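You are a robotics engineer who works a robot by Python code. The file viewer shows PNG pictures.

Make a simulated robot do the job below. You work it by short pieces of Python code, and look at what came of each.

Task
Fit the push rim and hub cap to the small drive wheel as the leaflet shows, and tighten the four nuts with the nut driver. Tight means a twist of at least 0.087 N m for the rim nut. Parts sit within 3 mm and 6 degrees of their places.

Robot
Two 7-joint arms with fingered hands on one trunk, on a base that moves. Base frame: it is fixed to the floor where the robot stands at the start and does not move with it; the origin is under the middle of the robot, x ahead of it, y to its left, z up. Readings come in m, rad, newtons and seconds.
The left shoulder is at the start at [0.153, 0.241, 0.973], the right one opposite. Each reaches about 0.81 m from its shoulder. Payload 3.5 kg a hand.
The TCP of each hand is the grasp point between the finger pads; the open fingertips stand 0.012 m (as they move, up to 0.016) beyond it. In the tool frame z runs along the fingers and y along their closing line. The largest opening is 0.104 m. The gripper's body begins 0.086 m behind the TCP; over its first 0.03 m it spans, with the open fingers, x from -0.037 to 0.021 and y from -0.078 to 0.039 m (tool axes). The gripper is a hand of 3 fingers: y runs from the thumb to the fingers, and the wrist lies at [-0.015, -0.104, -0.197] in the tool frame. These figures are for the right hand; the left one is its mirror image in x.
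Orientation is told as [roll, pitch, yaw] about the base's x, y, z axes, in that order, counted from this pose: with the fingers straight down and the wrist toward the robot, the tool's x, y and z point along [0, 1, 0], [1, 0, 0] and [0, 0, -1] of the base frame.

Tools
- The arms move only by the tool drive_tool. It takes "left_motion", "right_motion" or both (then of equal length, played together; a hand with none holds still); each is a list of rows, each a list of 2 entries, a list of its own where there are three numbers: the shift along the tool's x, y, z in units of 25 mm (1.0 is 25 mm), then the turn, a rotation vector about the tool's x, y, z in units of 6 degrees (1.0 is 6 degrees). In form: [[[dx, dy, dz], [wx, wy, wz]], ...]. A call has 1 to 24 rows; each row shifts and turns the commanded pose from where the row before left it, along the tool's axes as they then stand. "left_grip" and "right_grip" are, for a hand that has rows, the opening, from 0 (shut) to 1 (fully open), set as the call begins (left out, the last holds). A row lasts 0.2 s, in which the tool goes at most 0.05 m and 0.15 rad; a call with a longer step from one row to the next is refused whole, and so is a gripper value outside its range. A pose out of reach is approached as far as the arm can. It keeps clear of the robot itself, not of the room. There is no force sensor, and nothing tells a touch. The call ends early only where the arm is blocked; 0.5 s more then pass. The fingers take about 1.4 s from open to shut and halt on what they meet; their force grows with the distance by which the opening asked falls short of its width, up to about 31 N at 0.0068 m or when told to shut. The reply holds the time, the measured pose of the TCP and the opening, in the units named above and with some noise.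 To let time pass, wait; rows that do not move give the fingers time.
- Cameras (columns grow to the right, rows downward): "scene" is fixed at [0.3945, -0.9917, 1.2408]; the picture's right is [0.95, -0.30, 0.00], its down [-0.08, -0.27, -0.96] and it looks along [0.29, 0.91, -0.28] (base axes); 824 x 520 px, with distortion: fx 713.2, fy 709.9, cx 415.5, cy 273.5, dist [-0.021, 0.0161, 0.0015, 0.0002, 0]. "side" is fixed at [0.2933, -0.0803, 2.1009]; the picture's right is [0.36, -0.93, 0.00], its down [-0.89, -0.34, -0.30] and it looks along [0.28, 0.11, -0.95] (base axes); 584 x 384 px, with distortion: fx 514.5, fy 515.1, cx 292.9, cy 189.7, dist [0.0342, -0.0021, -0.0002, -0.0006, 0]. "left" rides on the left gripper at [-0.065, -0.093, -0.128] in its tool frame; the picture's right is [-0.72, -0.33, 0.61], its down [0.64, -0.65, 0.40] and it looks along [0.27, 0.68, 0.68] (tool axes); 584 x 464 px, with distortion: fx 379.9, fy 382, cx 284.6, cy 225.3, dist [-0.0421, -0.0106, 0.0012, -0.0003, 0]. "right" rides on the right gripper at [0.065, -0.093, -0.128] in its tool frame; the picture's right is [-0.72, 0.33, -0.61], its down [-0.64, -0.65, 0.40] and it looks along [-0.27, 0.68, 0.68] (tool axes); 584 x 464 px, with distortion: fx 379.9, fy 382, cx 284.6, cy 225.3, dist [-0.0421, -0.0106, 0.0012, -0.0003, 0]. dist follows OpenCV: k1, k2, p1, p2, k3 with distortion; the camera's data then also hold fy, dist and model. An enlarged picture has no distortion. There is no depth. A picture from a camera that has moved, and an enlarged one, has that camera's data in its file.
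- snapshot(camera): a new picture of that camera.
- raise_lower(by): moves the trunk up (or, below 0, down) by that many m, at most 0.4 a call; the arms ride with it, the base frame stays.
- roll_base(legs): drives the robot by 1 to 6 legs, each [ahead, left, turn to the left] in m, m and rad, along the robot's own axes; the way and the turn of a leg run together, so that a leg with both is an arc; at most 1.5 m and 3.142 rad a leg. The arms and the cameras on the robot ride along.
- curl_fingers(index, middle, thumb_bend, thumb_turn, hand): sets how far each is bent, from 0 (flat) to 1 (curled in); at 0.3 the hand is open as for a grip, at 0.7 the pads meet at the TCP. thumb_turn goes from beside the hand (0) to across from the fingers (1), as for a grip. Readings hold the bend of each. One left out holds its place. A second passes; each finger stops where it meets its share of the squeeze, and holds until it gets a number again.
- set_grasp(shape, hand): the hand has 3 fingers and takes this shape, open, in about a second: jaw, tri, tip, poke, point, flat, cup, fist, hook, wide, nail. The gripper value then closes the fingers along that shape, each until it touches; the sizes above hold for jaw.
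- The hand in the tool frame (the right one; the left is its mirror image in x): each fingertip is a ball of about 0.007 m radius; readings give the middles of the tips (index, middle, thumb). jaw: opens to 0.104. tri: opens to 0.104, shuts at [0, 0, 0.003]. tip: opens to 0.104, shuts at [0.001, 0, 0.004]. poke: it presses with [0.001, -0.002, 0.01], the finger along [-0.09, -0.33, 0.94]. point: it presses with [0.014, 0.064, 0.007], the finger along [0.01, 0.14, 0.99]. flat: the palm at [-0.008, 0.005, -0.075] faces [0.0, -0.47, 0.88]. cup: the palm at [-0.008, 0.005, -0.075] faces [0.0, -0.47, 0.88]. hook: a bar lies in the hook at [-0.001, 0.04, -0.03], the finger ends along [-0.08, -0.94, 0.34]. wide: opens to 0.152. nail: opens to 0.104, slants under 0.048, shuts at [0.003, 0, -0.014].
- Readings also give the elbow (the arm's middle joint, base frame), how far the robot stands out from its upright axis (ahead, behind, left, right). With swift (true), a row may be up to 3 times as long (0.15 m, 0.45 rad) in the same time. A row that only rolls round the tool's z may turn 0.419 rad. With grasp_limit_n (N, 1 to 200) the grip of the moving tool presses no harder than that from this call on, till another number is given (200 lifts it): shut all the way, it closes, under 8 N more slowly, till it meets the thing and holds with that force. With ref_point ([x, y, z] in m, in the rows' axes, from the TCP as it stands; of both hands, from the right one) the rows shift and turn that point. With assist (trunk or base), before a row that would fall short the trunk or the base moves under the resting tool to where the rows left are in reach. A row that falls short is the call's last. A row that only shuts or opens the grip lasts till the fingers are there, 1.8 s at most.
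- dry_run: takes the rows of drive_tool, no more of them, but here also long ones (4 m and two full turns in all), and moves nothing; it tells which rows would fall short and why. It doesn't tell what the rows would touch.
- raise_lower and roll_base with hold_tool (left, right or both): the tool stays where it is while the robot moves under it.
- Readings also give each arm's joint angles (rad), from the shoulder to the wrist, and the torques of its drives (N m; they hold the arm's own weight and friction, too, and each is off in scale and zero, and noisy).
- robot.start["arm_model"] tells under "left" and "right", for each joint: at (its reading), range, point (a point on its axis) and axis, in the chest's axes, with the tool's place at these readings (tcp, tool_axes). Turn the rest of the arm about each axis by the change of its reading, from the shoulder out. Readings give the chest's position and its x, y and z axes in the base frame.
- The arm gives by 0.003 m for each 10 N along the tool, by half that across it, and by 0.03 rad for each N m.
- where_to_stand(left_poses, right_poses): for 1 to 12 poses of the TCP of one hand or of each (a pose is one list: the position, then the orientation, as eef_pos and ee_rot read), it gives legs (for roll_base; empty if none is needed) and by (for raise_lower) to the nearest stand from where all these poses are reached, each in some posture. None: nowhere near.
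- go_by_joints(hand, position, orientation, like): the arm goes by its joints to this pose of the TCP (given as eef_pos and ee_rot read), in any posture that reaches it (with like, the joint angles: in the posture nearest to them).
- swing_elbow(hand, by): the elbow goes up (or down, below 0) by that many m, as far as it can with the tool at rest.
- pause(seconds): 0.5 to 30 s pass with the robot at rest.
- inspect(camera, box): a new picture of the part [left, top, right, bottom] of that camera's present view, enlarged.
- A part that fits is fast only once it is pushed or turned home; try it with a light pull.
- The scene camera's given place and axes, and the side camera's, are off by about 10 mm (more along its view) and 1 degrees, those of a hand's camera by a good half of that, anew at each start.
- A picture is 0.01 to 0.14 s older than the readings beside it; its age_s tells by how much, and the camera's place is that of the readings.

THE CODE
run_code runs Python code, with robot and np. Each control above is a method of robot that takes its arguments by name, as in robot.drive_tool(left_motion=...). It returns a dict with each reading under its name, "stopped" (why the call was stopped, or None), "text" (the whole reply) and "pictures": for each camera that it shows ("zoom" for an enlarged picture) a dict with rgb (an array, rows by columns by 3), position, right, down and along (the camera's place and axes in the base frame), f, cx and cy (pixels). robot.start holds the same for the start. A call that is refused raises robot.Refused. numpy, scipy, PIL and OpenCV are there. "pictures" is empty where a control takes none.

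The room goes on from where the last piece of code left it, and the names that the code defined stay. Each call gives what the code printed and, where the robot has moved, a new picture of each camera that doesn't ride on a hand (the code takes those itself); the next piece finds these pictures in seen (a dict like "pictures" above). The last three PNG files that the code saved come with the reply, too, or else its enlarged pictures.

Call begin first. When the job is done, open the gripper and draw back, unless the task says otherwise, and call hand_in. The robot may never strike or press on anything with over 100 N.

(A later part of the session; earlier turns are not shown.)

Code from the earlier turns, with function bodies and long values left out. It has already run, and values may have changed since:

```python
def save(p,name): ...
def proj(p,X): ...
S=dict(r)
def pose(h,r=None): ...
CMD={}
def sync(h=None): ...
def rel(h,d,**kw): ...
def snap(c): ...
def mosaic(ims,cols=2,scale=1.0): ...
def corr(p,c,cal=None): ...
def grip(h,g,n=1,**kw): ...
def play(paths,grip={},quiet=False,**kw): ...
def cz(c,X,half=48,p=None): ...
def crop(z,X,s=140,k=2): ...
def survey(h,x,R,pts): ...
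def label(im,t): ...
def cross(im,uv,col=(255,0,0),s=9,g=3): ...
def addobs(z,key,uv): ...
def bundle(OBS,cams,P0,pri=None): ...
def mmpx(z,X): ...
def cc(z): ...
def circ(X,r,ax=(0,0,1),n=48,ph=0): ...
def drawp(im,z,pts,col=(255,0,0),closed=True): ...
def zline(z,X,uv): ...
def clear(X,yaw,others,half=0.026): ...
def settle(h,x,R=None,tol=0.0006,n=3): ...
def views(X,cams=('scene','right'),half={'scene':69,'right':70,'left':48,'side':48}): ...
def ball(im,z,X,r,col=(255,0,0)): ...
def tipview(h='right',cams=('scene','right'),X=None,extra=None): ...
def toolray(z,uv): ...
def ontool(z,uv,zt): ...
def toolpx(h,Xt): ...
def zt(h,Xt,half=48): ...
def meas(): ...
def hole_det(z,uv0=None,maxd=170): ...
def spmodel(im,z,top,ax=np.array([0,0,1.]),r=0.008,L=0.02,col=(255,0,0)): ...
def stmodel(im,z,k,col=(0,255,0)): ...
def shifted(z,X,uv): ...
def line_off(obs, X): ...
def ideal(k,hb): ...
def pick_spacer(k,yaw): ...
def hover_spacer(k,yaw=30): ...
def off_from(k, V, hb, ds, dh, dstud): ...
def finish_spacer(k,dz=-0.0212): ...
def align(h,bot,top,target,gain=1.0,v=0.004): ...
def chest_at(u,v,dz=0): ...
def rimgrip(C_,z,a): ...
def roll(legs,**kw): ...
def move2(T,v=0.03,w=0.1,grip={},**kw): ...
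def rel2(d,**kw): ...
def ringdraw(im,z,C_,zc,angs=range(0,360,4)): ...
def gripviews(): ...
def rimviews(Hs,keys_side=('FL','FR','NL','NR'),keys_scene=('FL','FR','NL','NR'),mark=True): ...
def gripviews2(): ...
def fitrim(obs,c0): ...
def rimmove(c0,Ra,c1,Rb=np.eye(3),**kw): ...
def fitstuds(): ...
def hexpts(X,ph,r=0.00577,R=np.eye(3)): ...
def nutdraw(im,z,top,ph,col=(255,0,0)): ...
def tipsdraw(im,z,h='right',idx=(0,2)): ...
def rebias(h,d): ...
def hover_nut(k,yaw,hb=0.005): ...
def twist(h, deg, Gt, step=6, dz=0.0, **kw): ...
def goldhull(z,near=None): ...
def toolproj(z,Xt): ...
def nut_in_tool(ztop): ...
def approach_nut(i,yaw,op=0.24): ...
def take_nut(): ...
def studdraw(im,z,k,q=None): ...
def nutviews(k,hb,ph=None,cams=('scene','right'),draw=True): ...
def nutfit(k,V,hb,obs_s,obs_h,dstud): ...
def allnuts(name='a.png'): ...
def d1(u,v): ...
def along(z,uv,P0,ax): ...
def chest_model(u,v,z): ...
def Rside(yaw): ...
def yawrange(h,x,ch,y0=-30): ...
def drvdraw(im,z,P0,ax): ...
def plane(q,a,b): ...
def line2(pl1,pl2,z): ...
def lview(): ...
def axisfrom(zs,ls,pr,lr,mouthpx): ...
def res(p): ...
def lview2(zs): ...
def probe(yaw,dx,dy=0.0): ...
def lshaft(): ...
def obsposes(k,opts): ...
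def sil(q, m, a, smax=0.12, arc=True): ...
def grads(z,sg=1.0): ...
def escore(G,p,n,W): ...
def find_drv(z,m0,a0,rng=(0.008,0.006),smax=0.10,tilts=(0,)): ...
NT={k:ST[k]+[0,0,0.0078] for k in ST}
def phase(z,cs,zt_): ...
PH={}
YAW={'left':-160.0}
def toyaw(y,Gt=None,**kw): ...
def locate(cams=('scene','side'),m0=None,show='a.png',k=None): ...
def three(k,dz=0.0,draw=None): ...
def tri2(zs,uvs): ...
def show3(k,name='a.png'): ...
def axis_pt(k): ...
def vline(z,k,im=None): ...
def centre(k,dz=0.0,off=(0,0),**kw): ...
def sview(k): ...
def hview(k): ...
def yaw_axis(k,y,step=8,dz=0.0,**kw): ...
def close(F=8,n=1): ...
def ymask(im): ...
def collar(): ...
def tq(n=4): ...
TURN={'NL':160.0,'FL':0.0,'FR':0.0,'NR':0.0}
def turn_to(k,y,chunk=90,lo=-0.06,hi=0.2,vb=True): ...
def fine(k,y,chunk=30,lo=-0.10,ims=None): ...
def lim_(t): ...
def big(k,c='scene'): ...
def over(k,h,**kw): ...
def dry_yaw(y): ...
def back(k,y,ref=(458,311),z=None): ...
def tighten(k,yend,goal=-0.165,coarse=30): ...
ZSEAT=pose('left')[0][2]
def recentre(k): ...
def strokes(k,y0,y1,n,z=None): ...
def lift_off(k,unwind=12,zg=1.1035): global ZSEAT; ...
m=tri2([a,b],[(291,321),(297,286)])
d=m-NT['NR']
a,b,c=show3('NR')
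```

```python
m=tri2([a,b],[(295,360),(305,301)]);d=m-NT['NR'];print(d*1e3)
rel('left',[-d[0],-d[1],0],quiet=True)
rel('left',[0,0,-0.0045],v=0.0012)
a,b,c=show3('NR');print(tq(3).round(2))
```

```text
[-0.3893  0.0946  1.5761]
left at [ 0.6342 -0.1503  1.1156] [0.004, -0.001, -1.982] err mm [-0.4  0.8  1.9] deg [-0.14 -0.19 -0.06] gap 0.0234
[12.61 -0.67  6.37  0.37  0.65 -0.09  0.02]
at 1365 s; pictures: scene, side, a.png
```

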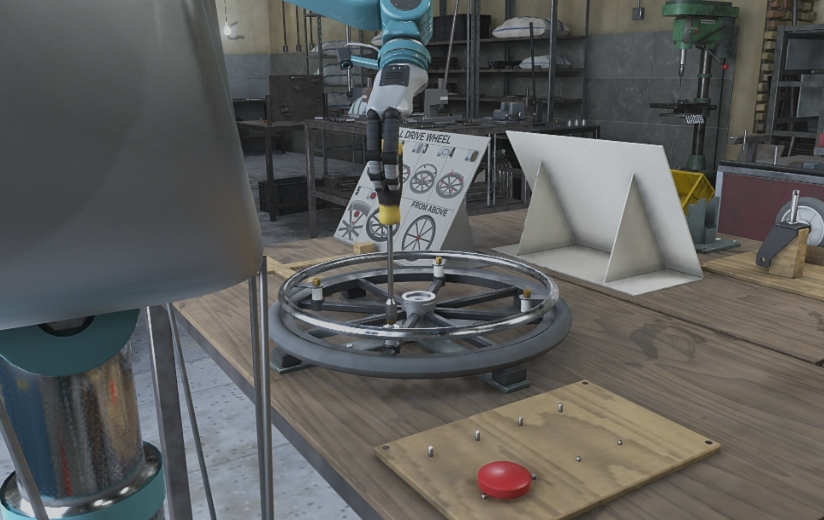

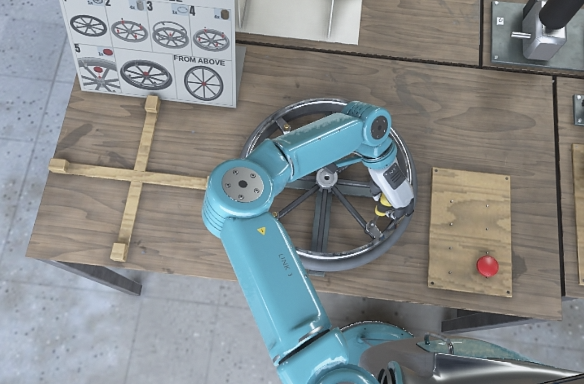

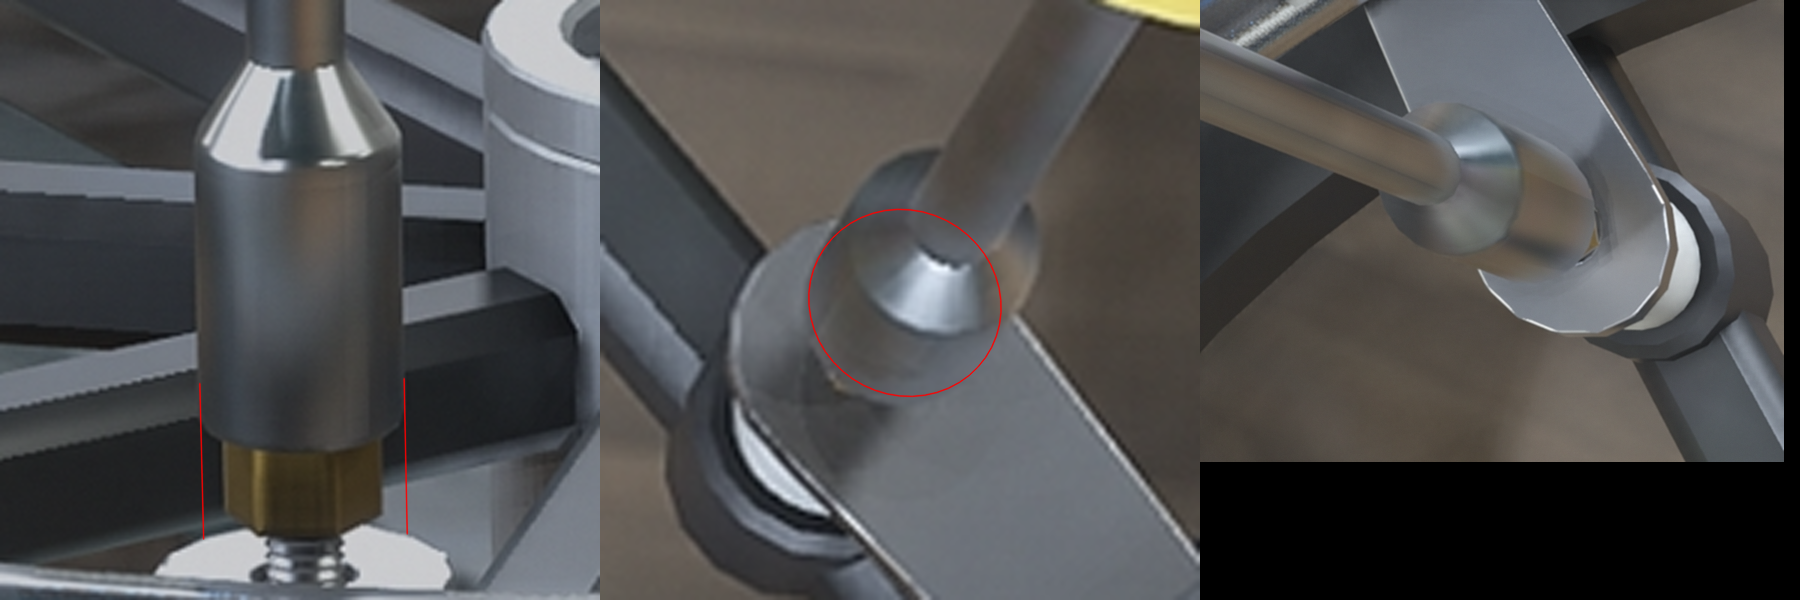

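```python
rel('left',[0,0,-0.004],v=0.0015);t=tq(3);print(t.round(2));s0=sview('NR')
assert t[0]>11
centre('NR',-0.0045)
print(dry_yaw(-225));print(dry_yaw(60))
hv,im=hview('NR')
save(mosaic([s0,sview('NR'),im,lview()[1]],2),'a.png');print(tq(3).round(2))
```

```text
left at [ 0.6344 -0.1512  1.1118] [0.004, -0.001, -1.982] err mm [-0.2 -0.1  2.1] deg [-0.14 -0.19 -0.06] gap 0.0234
[13.22  0.2   6.37  0.68  0.68 -0.06  0.04]
left at [ 0.6315 -0.151   1.1083] [0.004, 0.001, -1.982] err mm [0.1 0.  3.1] deg [-0.04 -0.23 -0.06] gap 0.0234
every row is in reach
left fingertips at the last pose, as now bent (base frame): [[0.621, -0.132, 1.103], [0.613, -0.148, 1.103], [0.65, -0.159, 1.104]]
every row is in reach
left fingertips at the last pose, as now bent (base frame): [[0.648, -0.134, 1.103], [0.63, -0.13, 1.103], [0.629, -0.169, 1.104]]
[12.72 -0.32  6.37  0.53  0.75 -0.15  0.05]
at 1369 s; pictures: scene, side, a.png
```

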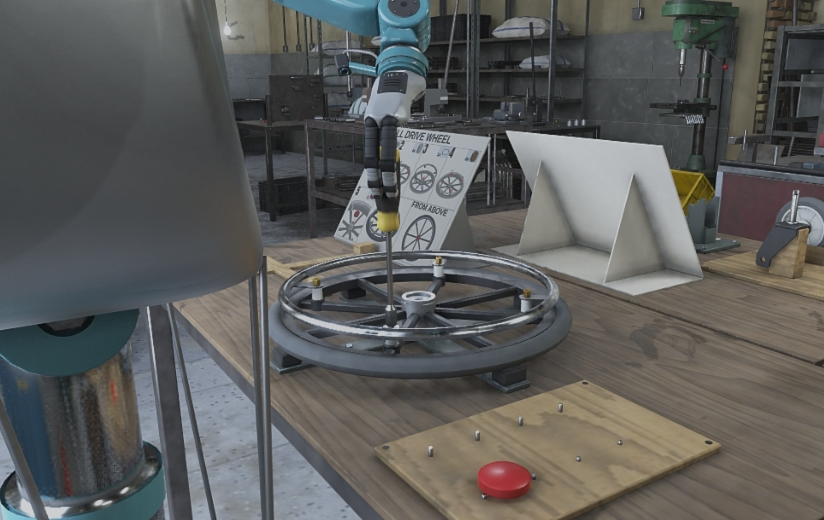

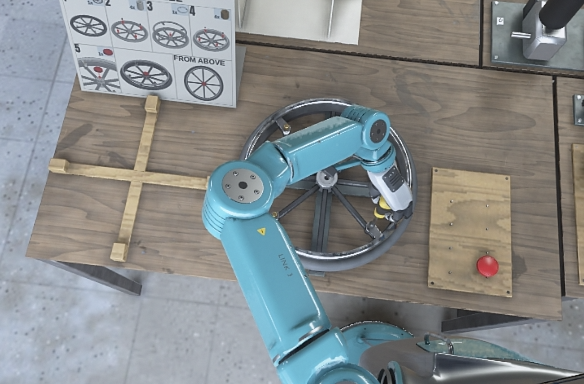

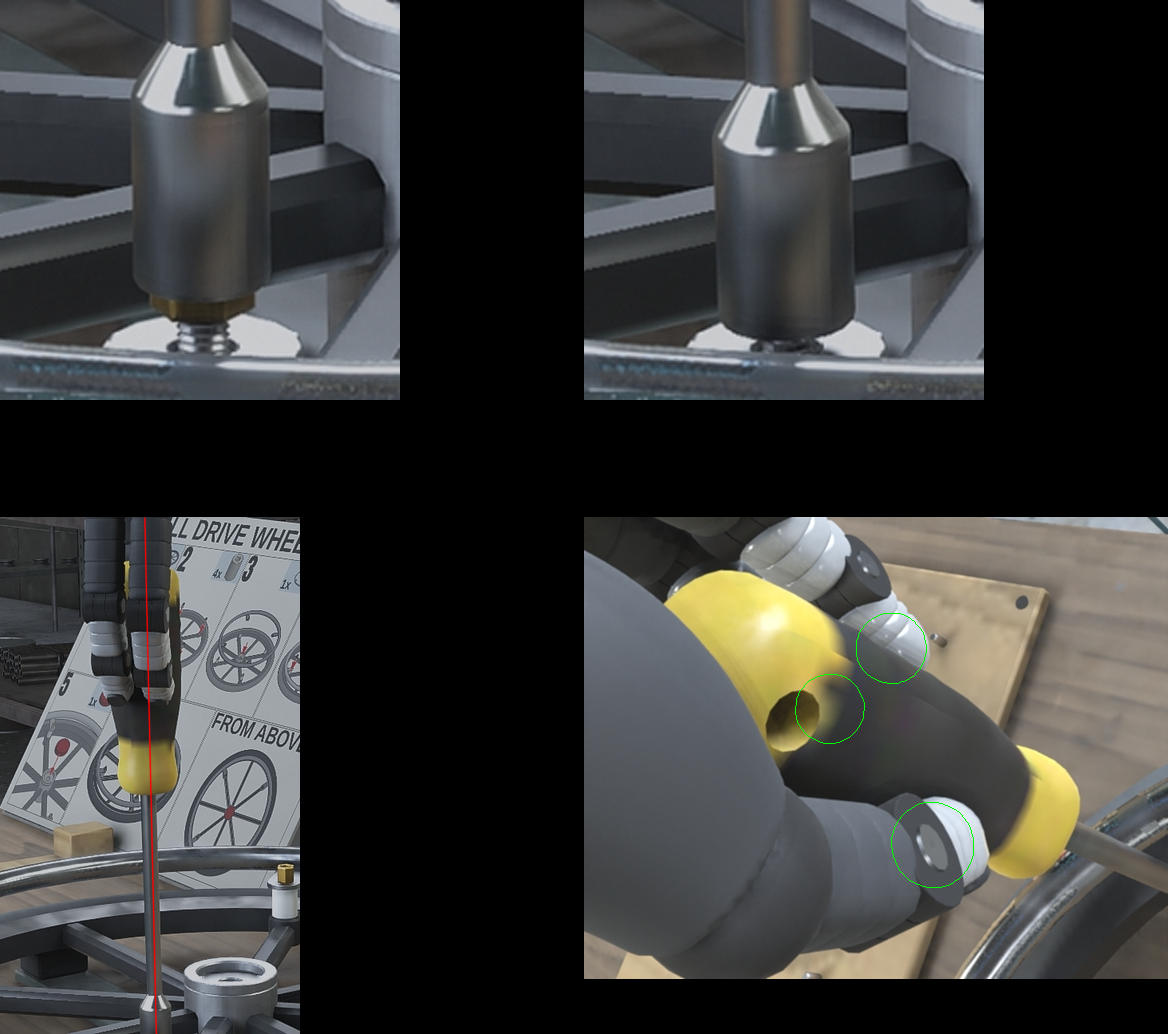

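```python
rel('left',[0,0,-0.001],quiet=True)
ok=turn_to('NR',-220) and strokes('NR',50,-220,4,z=1.103)
print(ok,S['left_joint angles'],S['chest position'])
hv,im=hview('NR')
save(mosaic([sview('NR'),im,lview()[1]],3),'a.png')
```

```text
turned 92.5 [(-217.5, 0.01, 0.0234), (-220, 0.04, 0.0233)]
back to 50 collar [464. 300.] err [-0.8  0.4  1.3] t 1382.6
  off [-0.6  0.4] gap 0.0271
  turned 362.5 [(-40, 0.05, 0.0261), (-130, 0.08, 0.026), (-220, 0.01, 0.026)]
back to 50 collar [459. 307.] err [0.  0.5 2.6] t 1404.5
  off [-0.2  0.9] gap 0.024
  turned 632.5 [(-40, 0.08, 0.0252), (-130, 0.06, 0.0257), (-220, 0.0, 0.0257)]
back to 50 collar [467. 303.] err [-0.7  1.1  2.8] t 1426.3
  off [-0.5  1.2] gap 0.0283
  turned 902.5 [(-40, 0.12, 0.0261), (-130, 0.05, 0.026), (-220, 0.05, 0.026)]
back to 50 collar [466. 301.] err [-0.1 -0.4  1.5] t 1449.3
  off [ 0.  -0.5] gap 0.0239
  turned 1172.5 [(-40, 0.01, 0.0236), (-130, 0.06, 0.022), (-220, 0.08, 0.0219)]
True [1.524, 0.274, -1.967, 1.381, 1.847, -1.751, -2.749] [0.2961, -0.3937, 1.4448]
at 1461 s; pictures: scene, side, a.png
```

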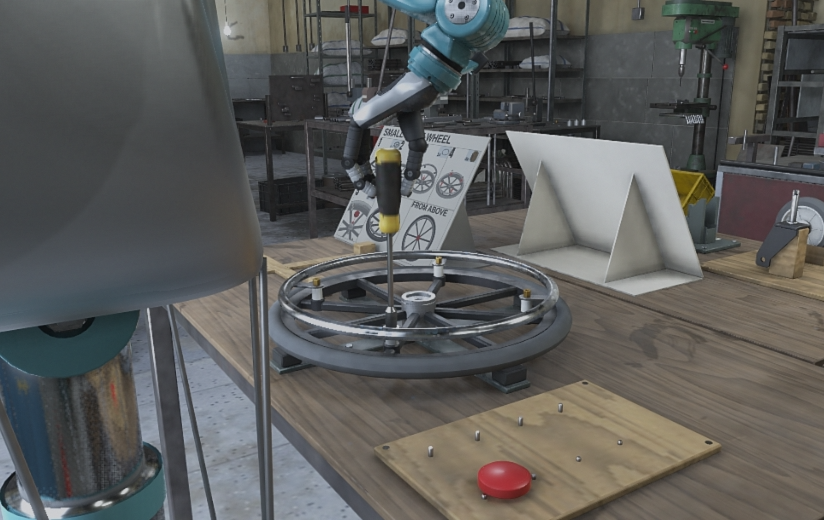

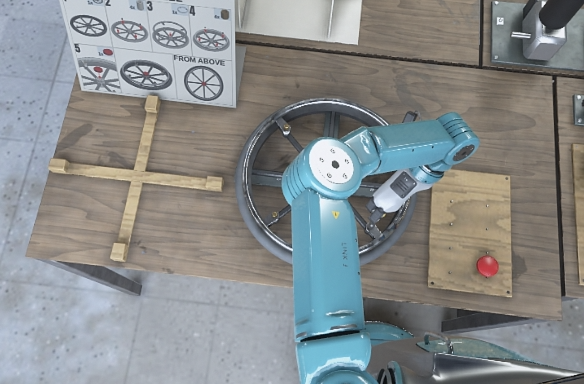

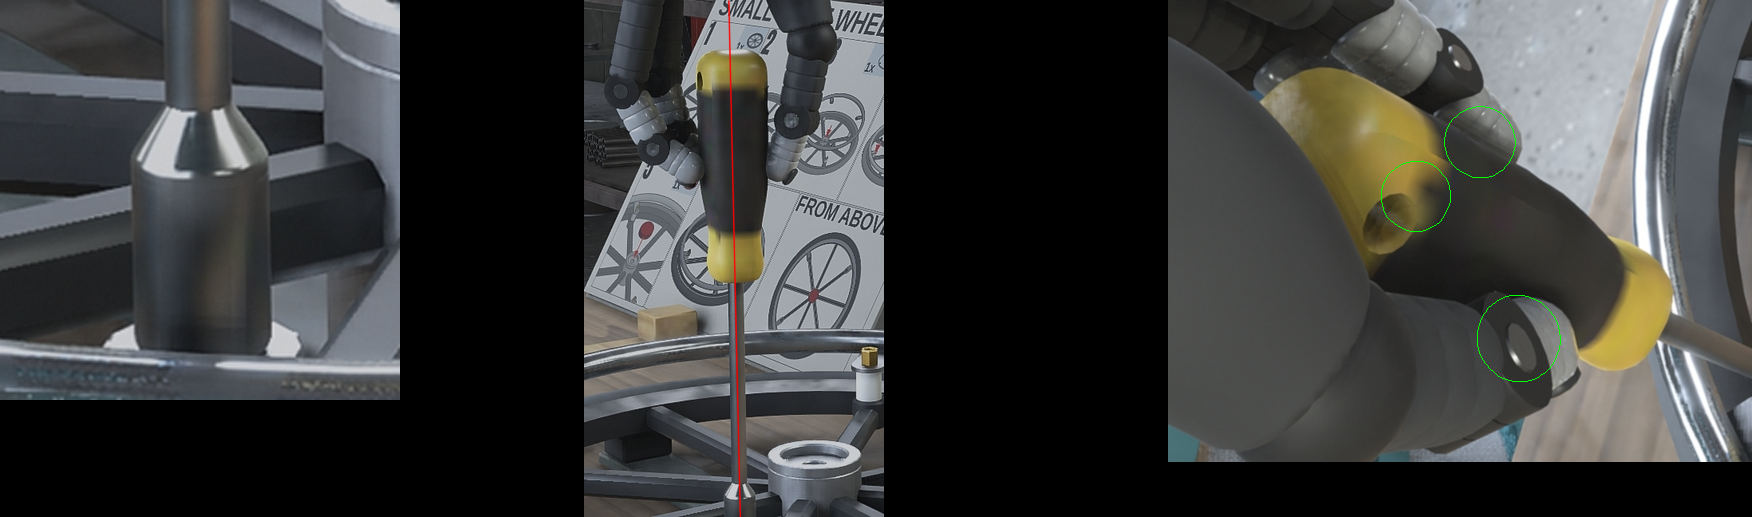

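```python
ok=strokes('NR',-40,-220,2,z=1.102);assert ok
assert back('NR',-40);print(recentre('NR'),'free',tq(4).round(3))
print('gap',close(9));grip('left',0.0,n=2,grasp_limit_n=13)
rel('left',[0,0,0.0025],v=0.001,quiet=True);print('lifted',tq(4).round(3));s0=sview('NR')
print(tighten('NR',-220,coarse=20));hv,im=hview('NR');save(mosaic([s0,sview('NR'),im],3),'b.png')
```

```text
back to -40 collar [454. 306.] err [-0.  -0.1  3.3] t 1469.0
  off [-0.  -0.2] gap 0.0246
  turned 1352.5 [(-130, 0.09, 0.0236), (-220, 0.08, 0.0228)]
back to -40 collar [461. 302.] err [-0.3  1.7  4.2] t 1485.6
  off [-0.3  1.7] gap 0.0227
  turned 1532.5 [(-130, 0.07, 0.0235), (-220, 0.0, 0.0225)]
back to -40 collar [448. 305.] err [-2.2  0.5  3.4] t 1502.9
[-2.  -0.7] free [ 9.542  0.34   5.917  1.482 -0.192  0.465  0.05 ]
gap 0.0252
lifted [10.098  0.015  6.498  1.575 -0.255  0.56   0.042]
  yaw -60 turned 1552.5 tq [0.04  0.728 0.042] gap 0.0216 [(-0.0091, 0.0187), (0.0078, 0.0179), (-0.0015, -0.0197)]
  yaw -80 turned 1572.5 tq [0.252 0.512 0.053] gap 0.0216 [(-0.0091, 0.0187), (0.0078, 0.0179), (-0.0015, -0.0197)]
  yaw -100 turned 1592.5 tq [0.377 0.195 0.048] gap 0.0216 [(-0.0091, 0.0187), (0.0078, 0.0179), (-0.0015, -0.0197)]
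  yaw -120 turned 1612.5 tq [ 0.568 -0.01   0.062] gap 0.0217 [(-0.0089, 0.0175), (0.0078, 0.0179), (0.0009, -0.0203)]
  yaw -140 turned 1632.5 tq [ 0.572 -0.162  0.05 ] gap 0.0217 [(-0.0089, 0.0175), (0.0078, 0.0179), (0.0009, -0.0203)]
  yaw -160 turned 1652.5 tq [ 0.435 -0.24   0.042] gap 0.0217 [(-0.007, 0.0181), (0.0078, 0.0179), (0.0009, -0.0203)]
  yaw -180 turned 1672.5 tq [ 0.467 -0.535  0.055] gap 0.022 [(-0.007, 0.0181), (0.0078, 0.0179), (0.0009, -0.0203)]
  yaw -200 turned 1692.5 tq [ 0.35  -0.598  0.078] gap 0.022 [(-0.007, 0.0181), (0.0078, 0.0179), (0.0009, -0.0203)]
  yaw -220 turned 1712.5 tq [ 0.178 -0.532  0.015] gap 0.022 [(-0.007, 0.0181), (0.0078, 0.0179), (-0.0012, -0.0197)]
False
at 1530 s; pictures: scene, side, a.png, b.png
```

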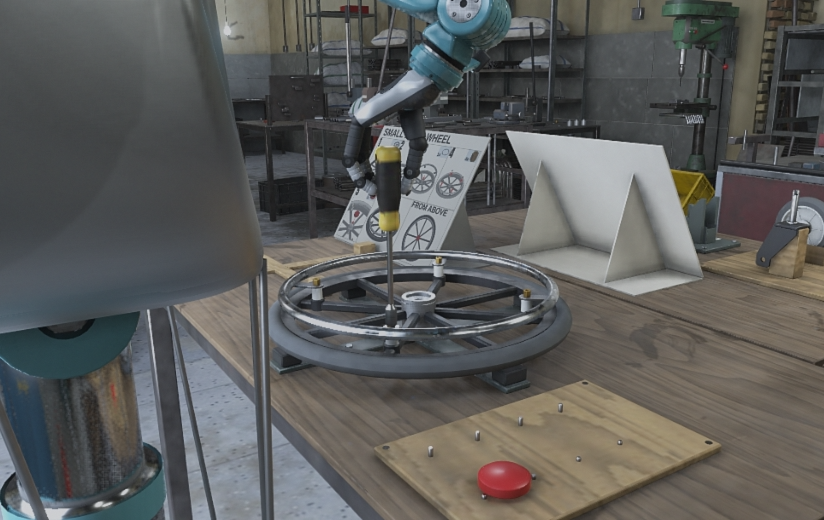

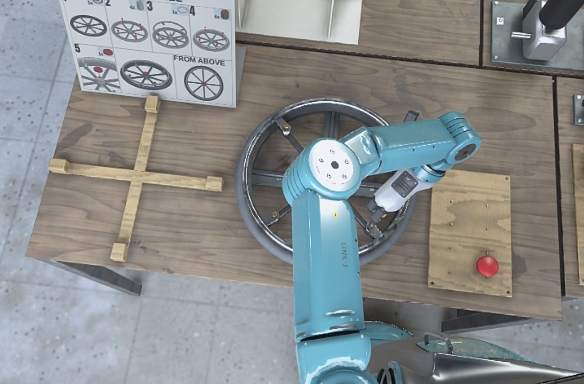

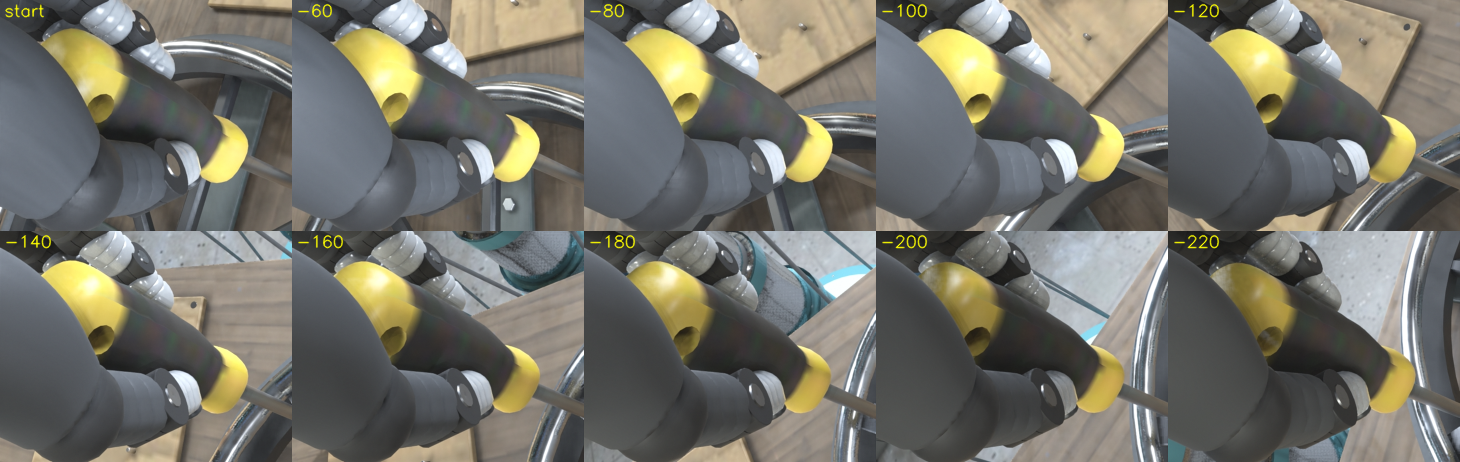

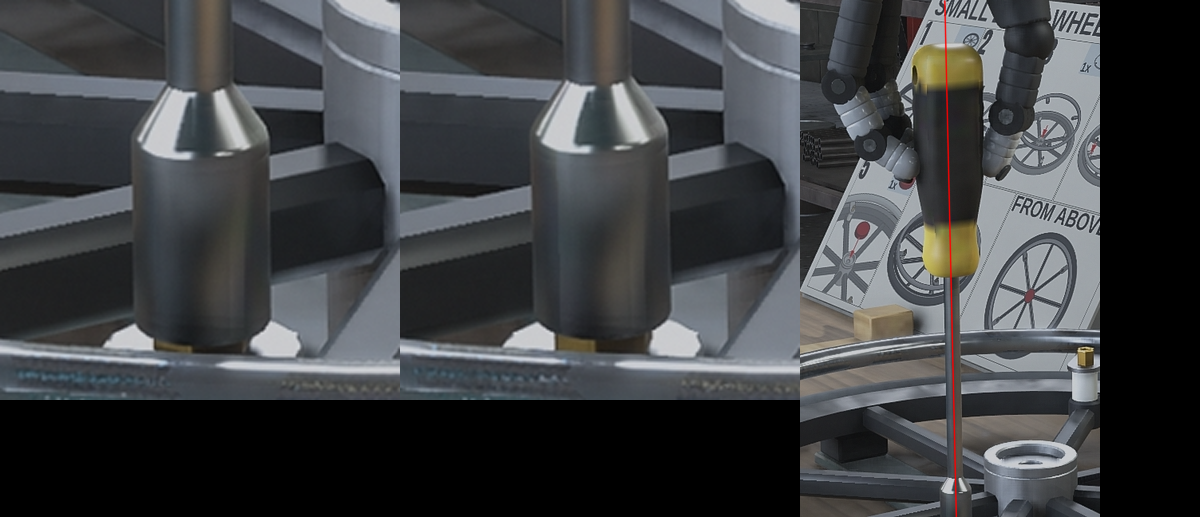

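```python
rel('left',[0,0,-0.0025],v=0.001,quiet=True)
assert back('NR',-40);print(recentre('NR'),'free',tq(4).round(3))
print('gap',close(9));grip('left',0.0,n=2,grasp_limit_n=13)
rel('left',[0,0,0.002],v=0.001,quiet=True);print('lifted',tq(4).round(3));s0=sview('NR')
print(tighten('NR',-220,coarse=15,goal=-0.13));hv,im=hview('NR');save(mosaic([s0,sview('NR'),im],3),'b.png')
```

```text
back to -40 collar [466. 314.] err [1.  1.5 3.7] t 1538.2
[2.6 0.8] free [ 9.772  0.17   5.962  1.61  -0.212  0.432  0.03 ]
gap 0.0256
lifted [10.242  0.032  6.41   1.628 -0.255  0.52   0.053]
  yaw -55 turned 1727.5 tq [-0.065  0.858  0.025] gap 0.0225 [(-0.0088, 0.0193), (0.0087, 0.0171), (-0.0018, -0.0192)]
  yaw -70 turned 1742.5 tq [0.145 1.015 0.028] gap 0.0228 [(-0.008, 0.0186), (0.0081, 0.0174), (-0.0016, -0.0207)]
  yaw -85 turned 1757.5 tq [ 0.412  0.638 -0.02 ] gap 0.0227 [(-0.008, 0.0186), (0.0079, 0.0178), (-0.0016, -0.0207)]
  yaw -100 turned 1772.5 tq [ 0.618  0.245 -0.098] gap 0.0237 [(-0.0089, 0.0191), (0.0082, 0.0166), (-0.0016, -0.0207)]
  yaw -109 turned 1781.5 tq [ 0.775  0.067 -0.078] gap 0.0237 [(-0.0089, 0.0191), (0.0082, 0.0166), (-0.0016, -0.0207)]
  yaw -118 turned 1790.5 tq [ 0.513 -0.063 -0.117] gap 0.0222 [(-0.009, 0.019), (0.0094, 0.0169), (-0.0012, -0.0194)]
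  yaw -127 turned 1799.5 tq [ 0.81  -0.062 -0.147] gap 0.0222 [(-0.009, 0.019), (0.0096, 0.018), (-0.0012, -0.0194)]
True
at 1562 s; pictures: scene, side, a.png, b.png
```

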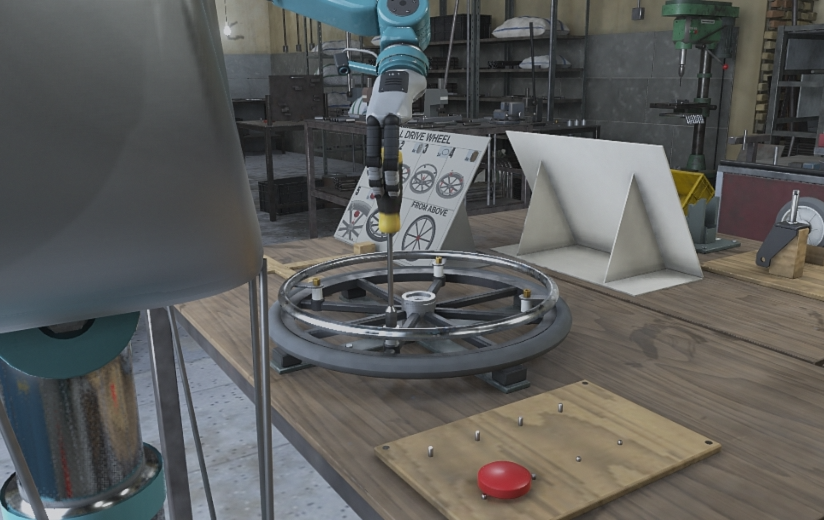

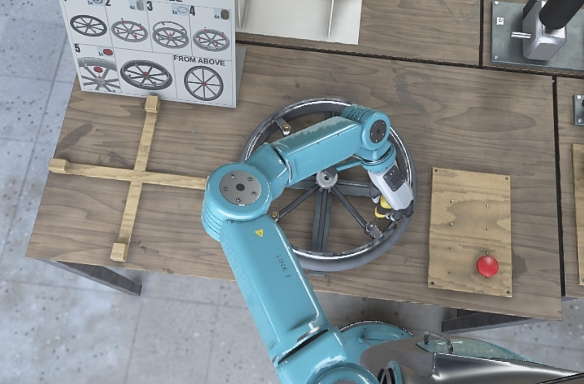

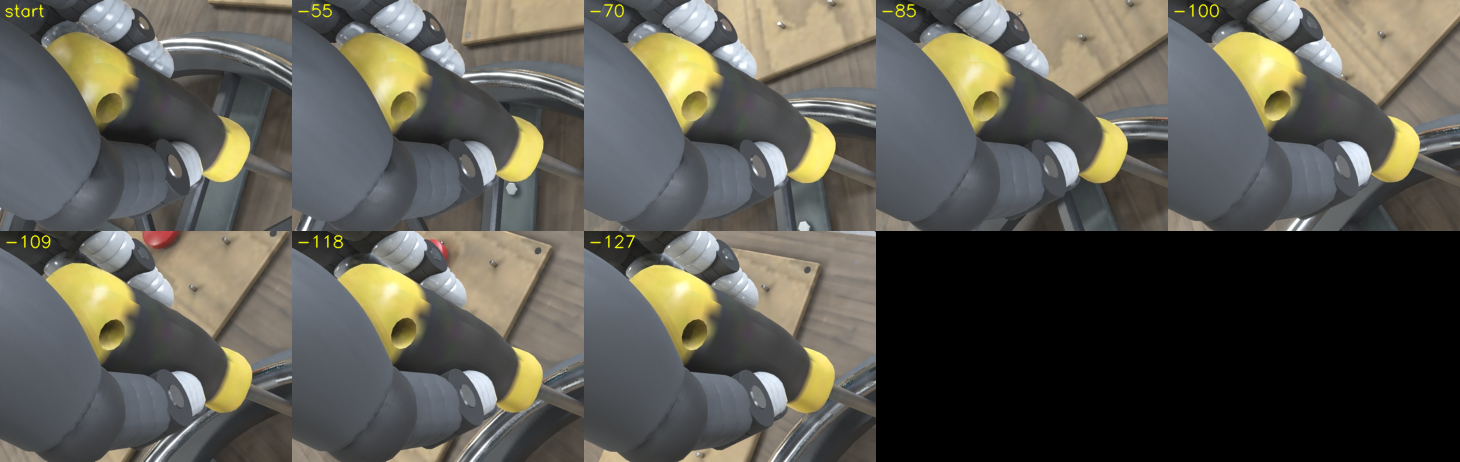

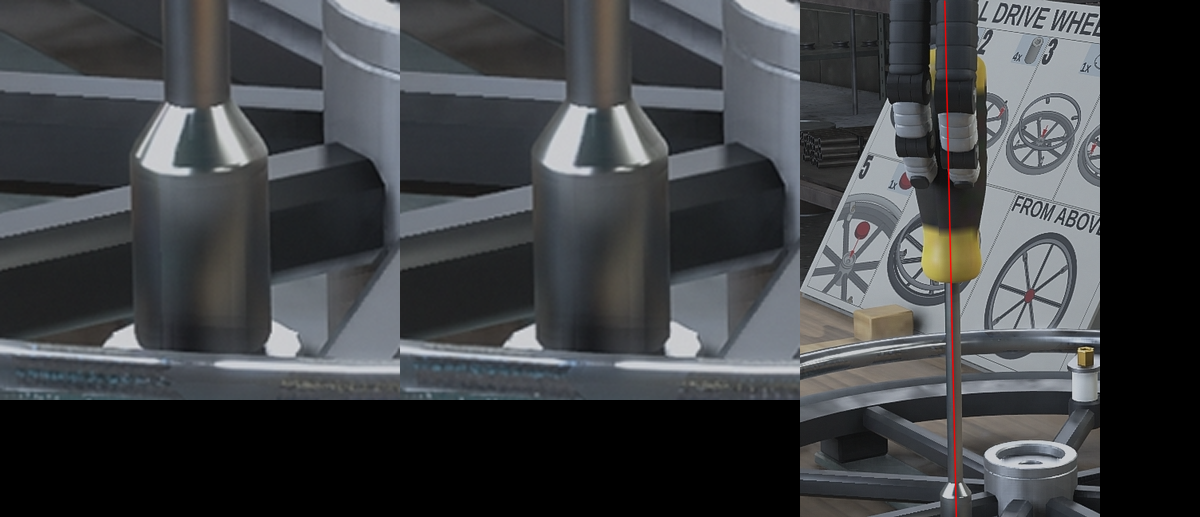

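```python
y1=YAW['left']-7;yaw_axis('NR',y1,quiet=True,step=2.5);TURN['NR']+=7;print(y1,tq(6).round(3))
i2,s1=lift_off('NR',zg=1.101)
save(mosaic([s1,i2,lim_('5mm')],3),'a.png')
```

```text
-134 [13.122 -0.39   6.157  0.887  0.532 -0.275 -0.137]
free [12.765  0.025  6.057  0.708  0.568 -0.115  0.038]
[455.5458 313.6317]
0.0257
0.0249 [[-0.0074, 0.019, 0.0042], [0.0091, 0.0192, 0.0028], [0.0004, -0.0195, 0.0021]] {'left': -122}
z seated 1.1057
left at [ 0.6307 -0.1516  1.1098] [0.001, -0.003, -1.878] err mm [-0.5  0.8  3.8] deg [-0.18 -0.    0.4 ] gap 0.0246
[13.19  0.3   6.75  0.6   0.65 -0.02  0.03]
at 1574 s; pictures: scene, side, a.png
```

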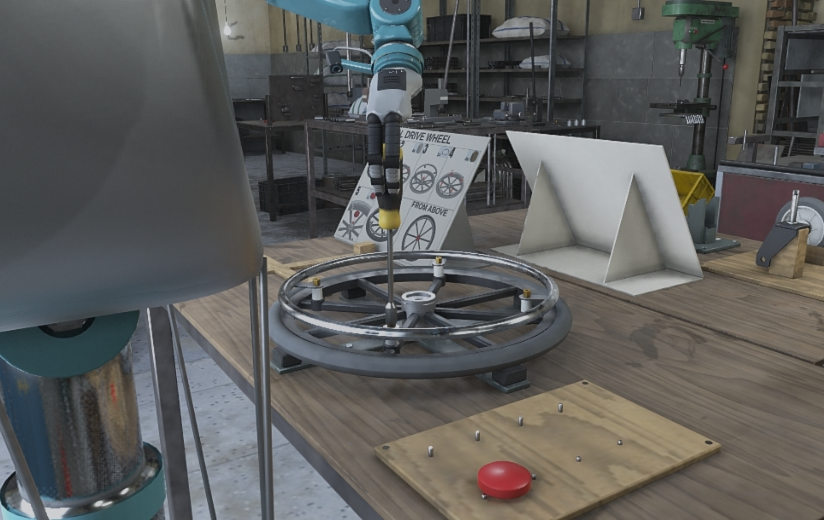

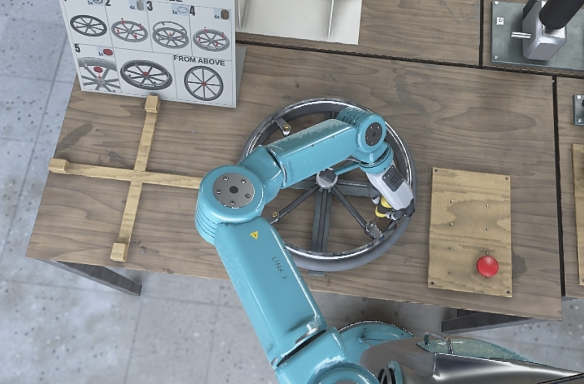

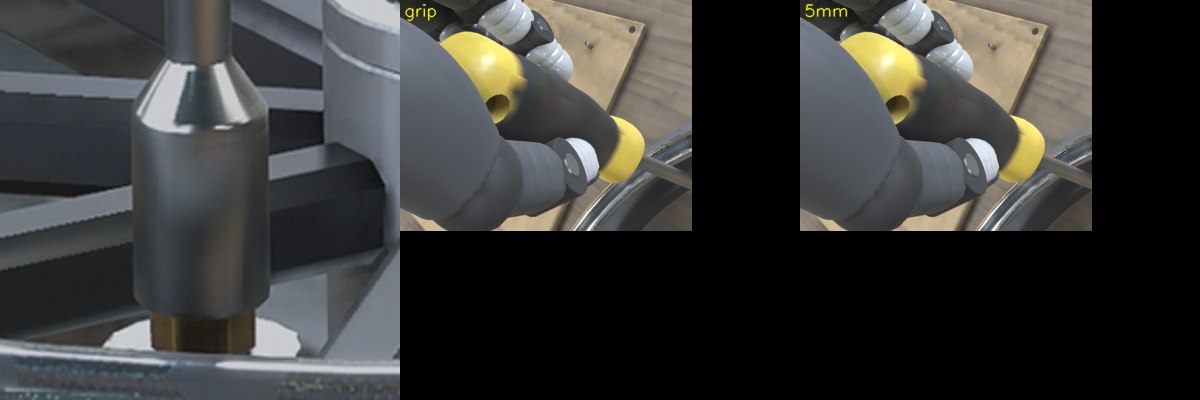

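```python
rel('left',[0,0,0.014],v=0.003,quiet=True);rel('left',[0,0,0.035],v=0.007,quiet=True)
NT['NR']=np.r_[NT['NR'][:2],0.9315];MT=np.array([0.001,-0.0005,ZSEAT-0.9215])
ZN=[big('NR'),big('NL'),big('FL')]
save(mosaic(ZN,3),'a.png');print(YAW,MT,pose('left')[0]-CMD['left'][0])
```

```text
{'left': -122} [ 0.001  -0.0005  0.1842] [0.0007 0.0019 0.0044]
at 1577 s; pictures: scene, side, a.png
```

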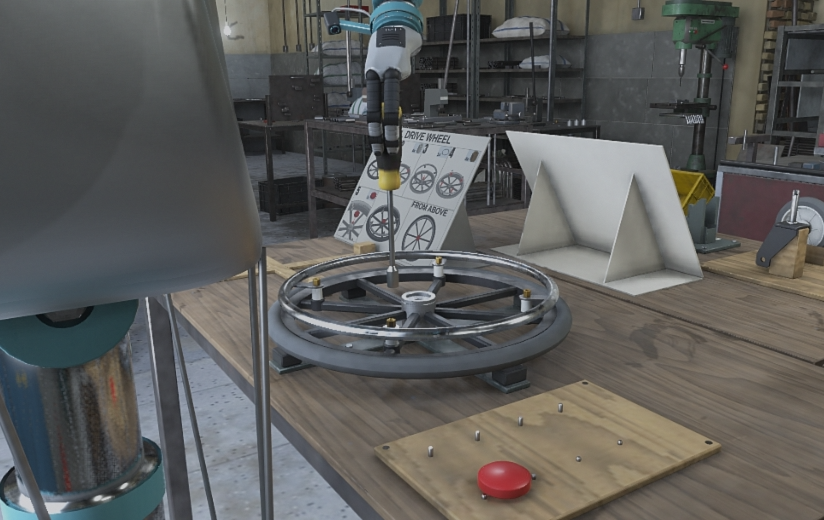

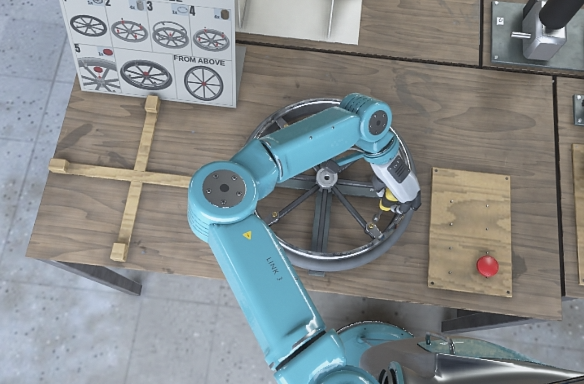

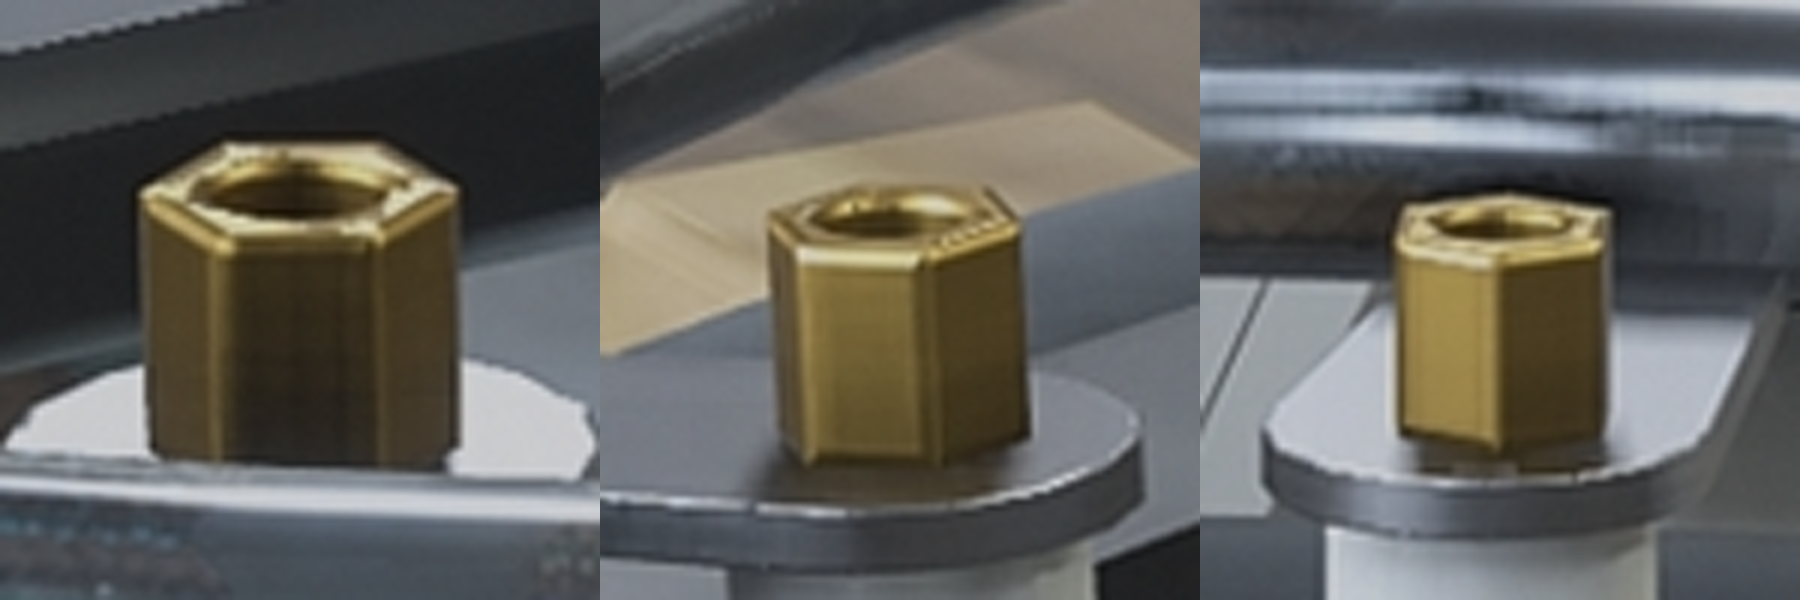

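```python
PH['NR']=28.9
sync('left');YAW['left']=-132.5
over('NL',0.045,v=0.02)
over('NL',0.005,v=0.006)
print(S['left_joint angles']);print(dry_yaw(-190))
a,b,c=show3('NL')
```

```text
left at [0.5776 0.073  1.1608] [0.0, 0.002, -2.069] err mm [1.5 1.2 0.1] deg [ 0.1  -0.05 -0.04] gap 0.0246
left at [0.5771 0.071  1.1217] [-0.002, 0.004, -2.067] err mm [ 1.  -0.8  1. ] deg [ 0.26 -0.01  0.07] gap 0.0245
[1.457, 1.005, -1.827, 1.225, 2.176, -1.562, -2.194]
every row is in reach
left fingertips at the last pose, as now bent (base frame): [[0.559, 0.08, 1.117], [0.559, 0.062, 1.118], [0.597, 0.074, 1.118]]
at 1581 s; pictures: scene, side, a.png
```

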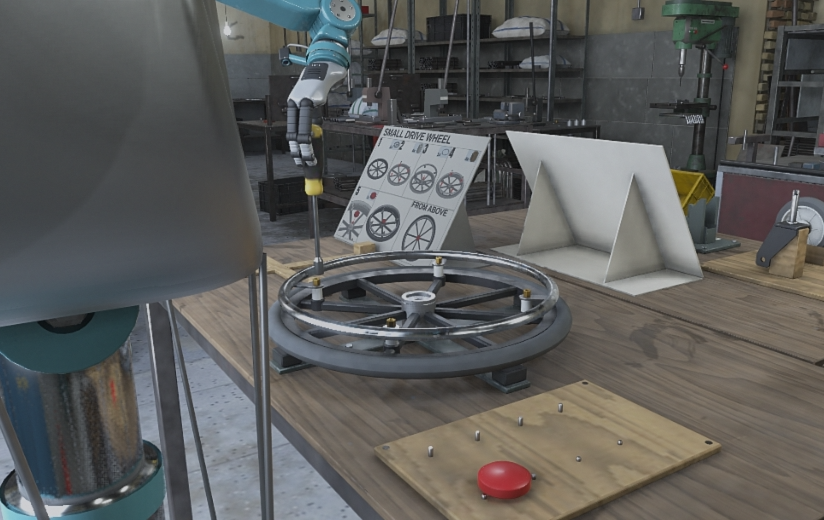

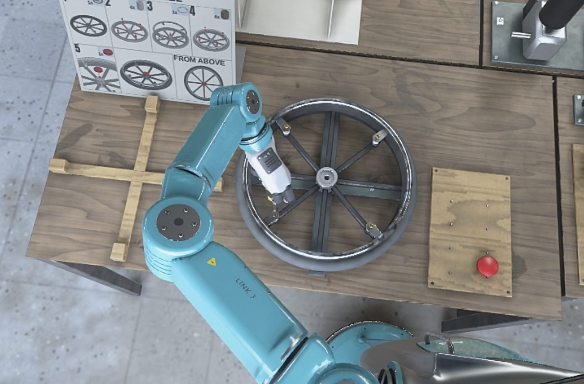

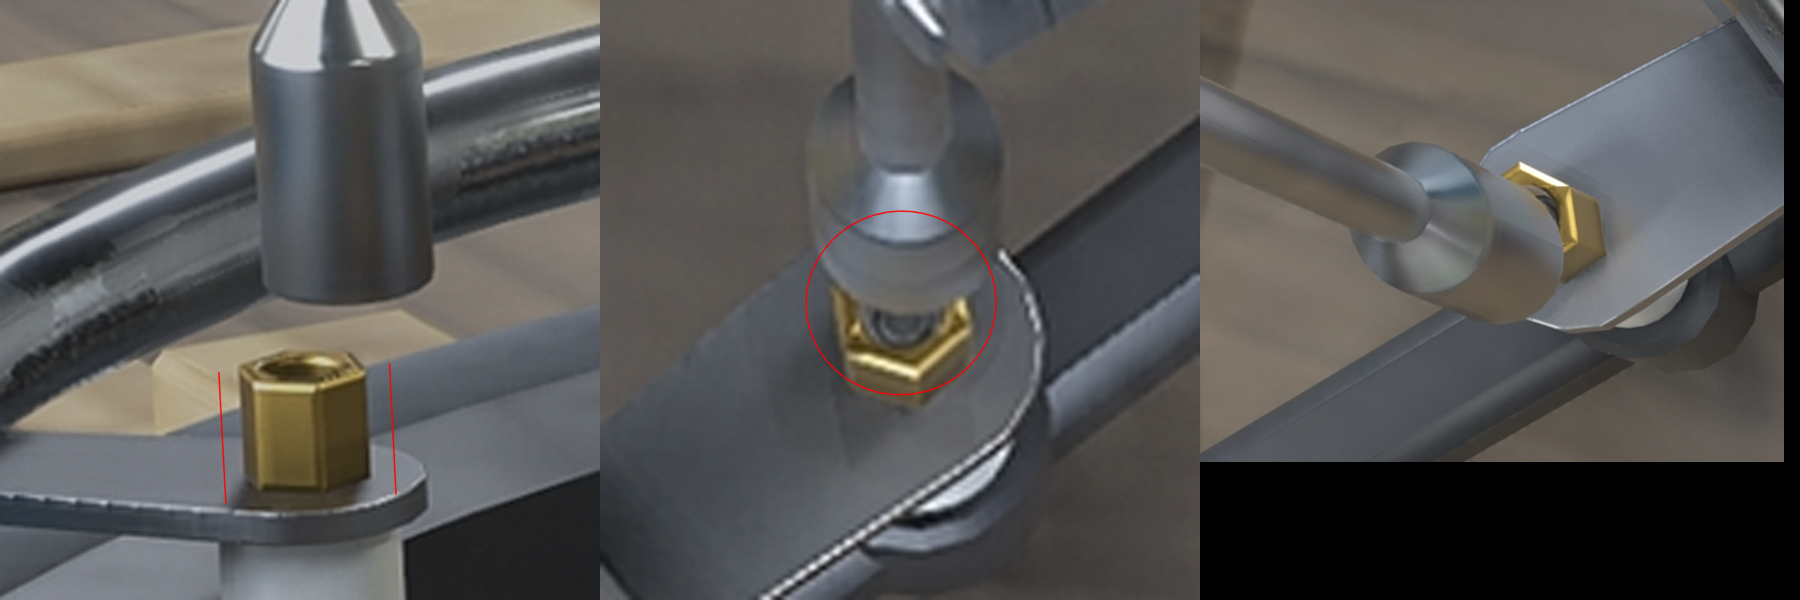

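```python
m=tri2([a,b],[(348,282),(308,221)]);d=m-NT['NL'];print(d*1e3,proj(cc(a),m),proj(cc(b),m))
rel('left',[-d[0],-d[1],-0.0035])
a,b,c=show3('NL')
```

```text
[4.503  0.9577 7.0677] [348.6887 281.7993] [307.6407 221.7192]
left at [0.5728 0.0691 1.1167] [-0.002, 0.004, -2.069] err mm [ 1.3 -1.8 -0.5] deg [ 0.26 -0.01 -0.04] gap 0.0245
at 1582 s; pictures: scene, side, a.png
```

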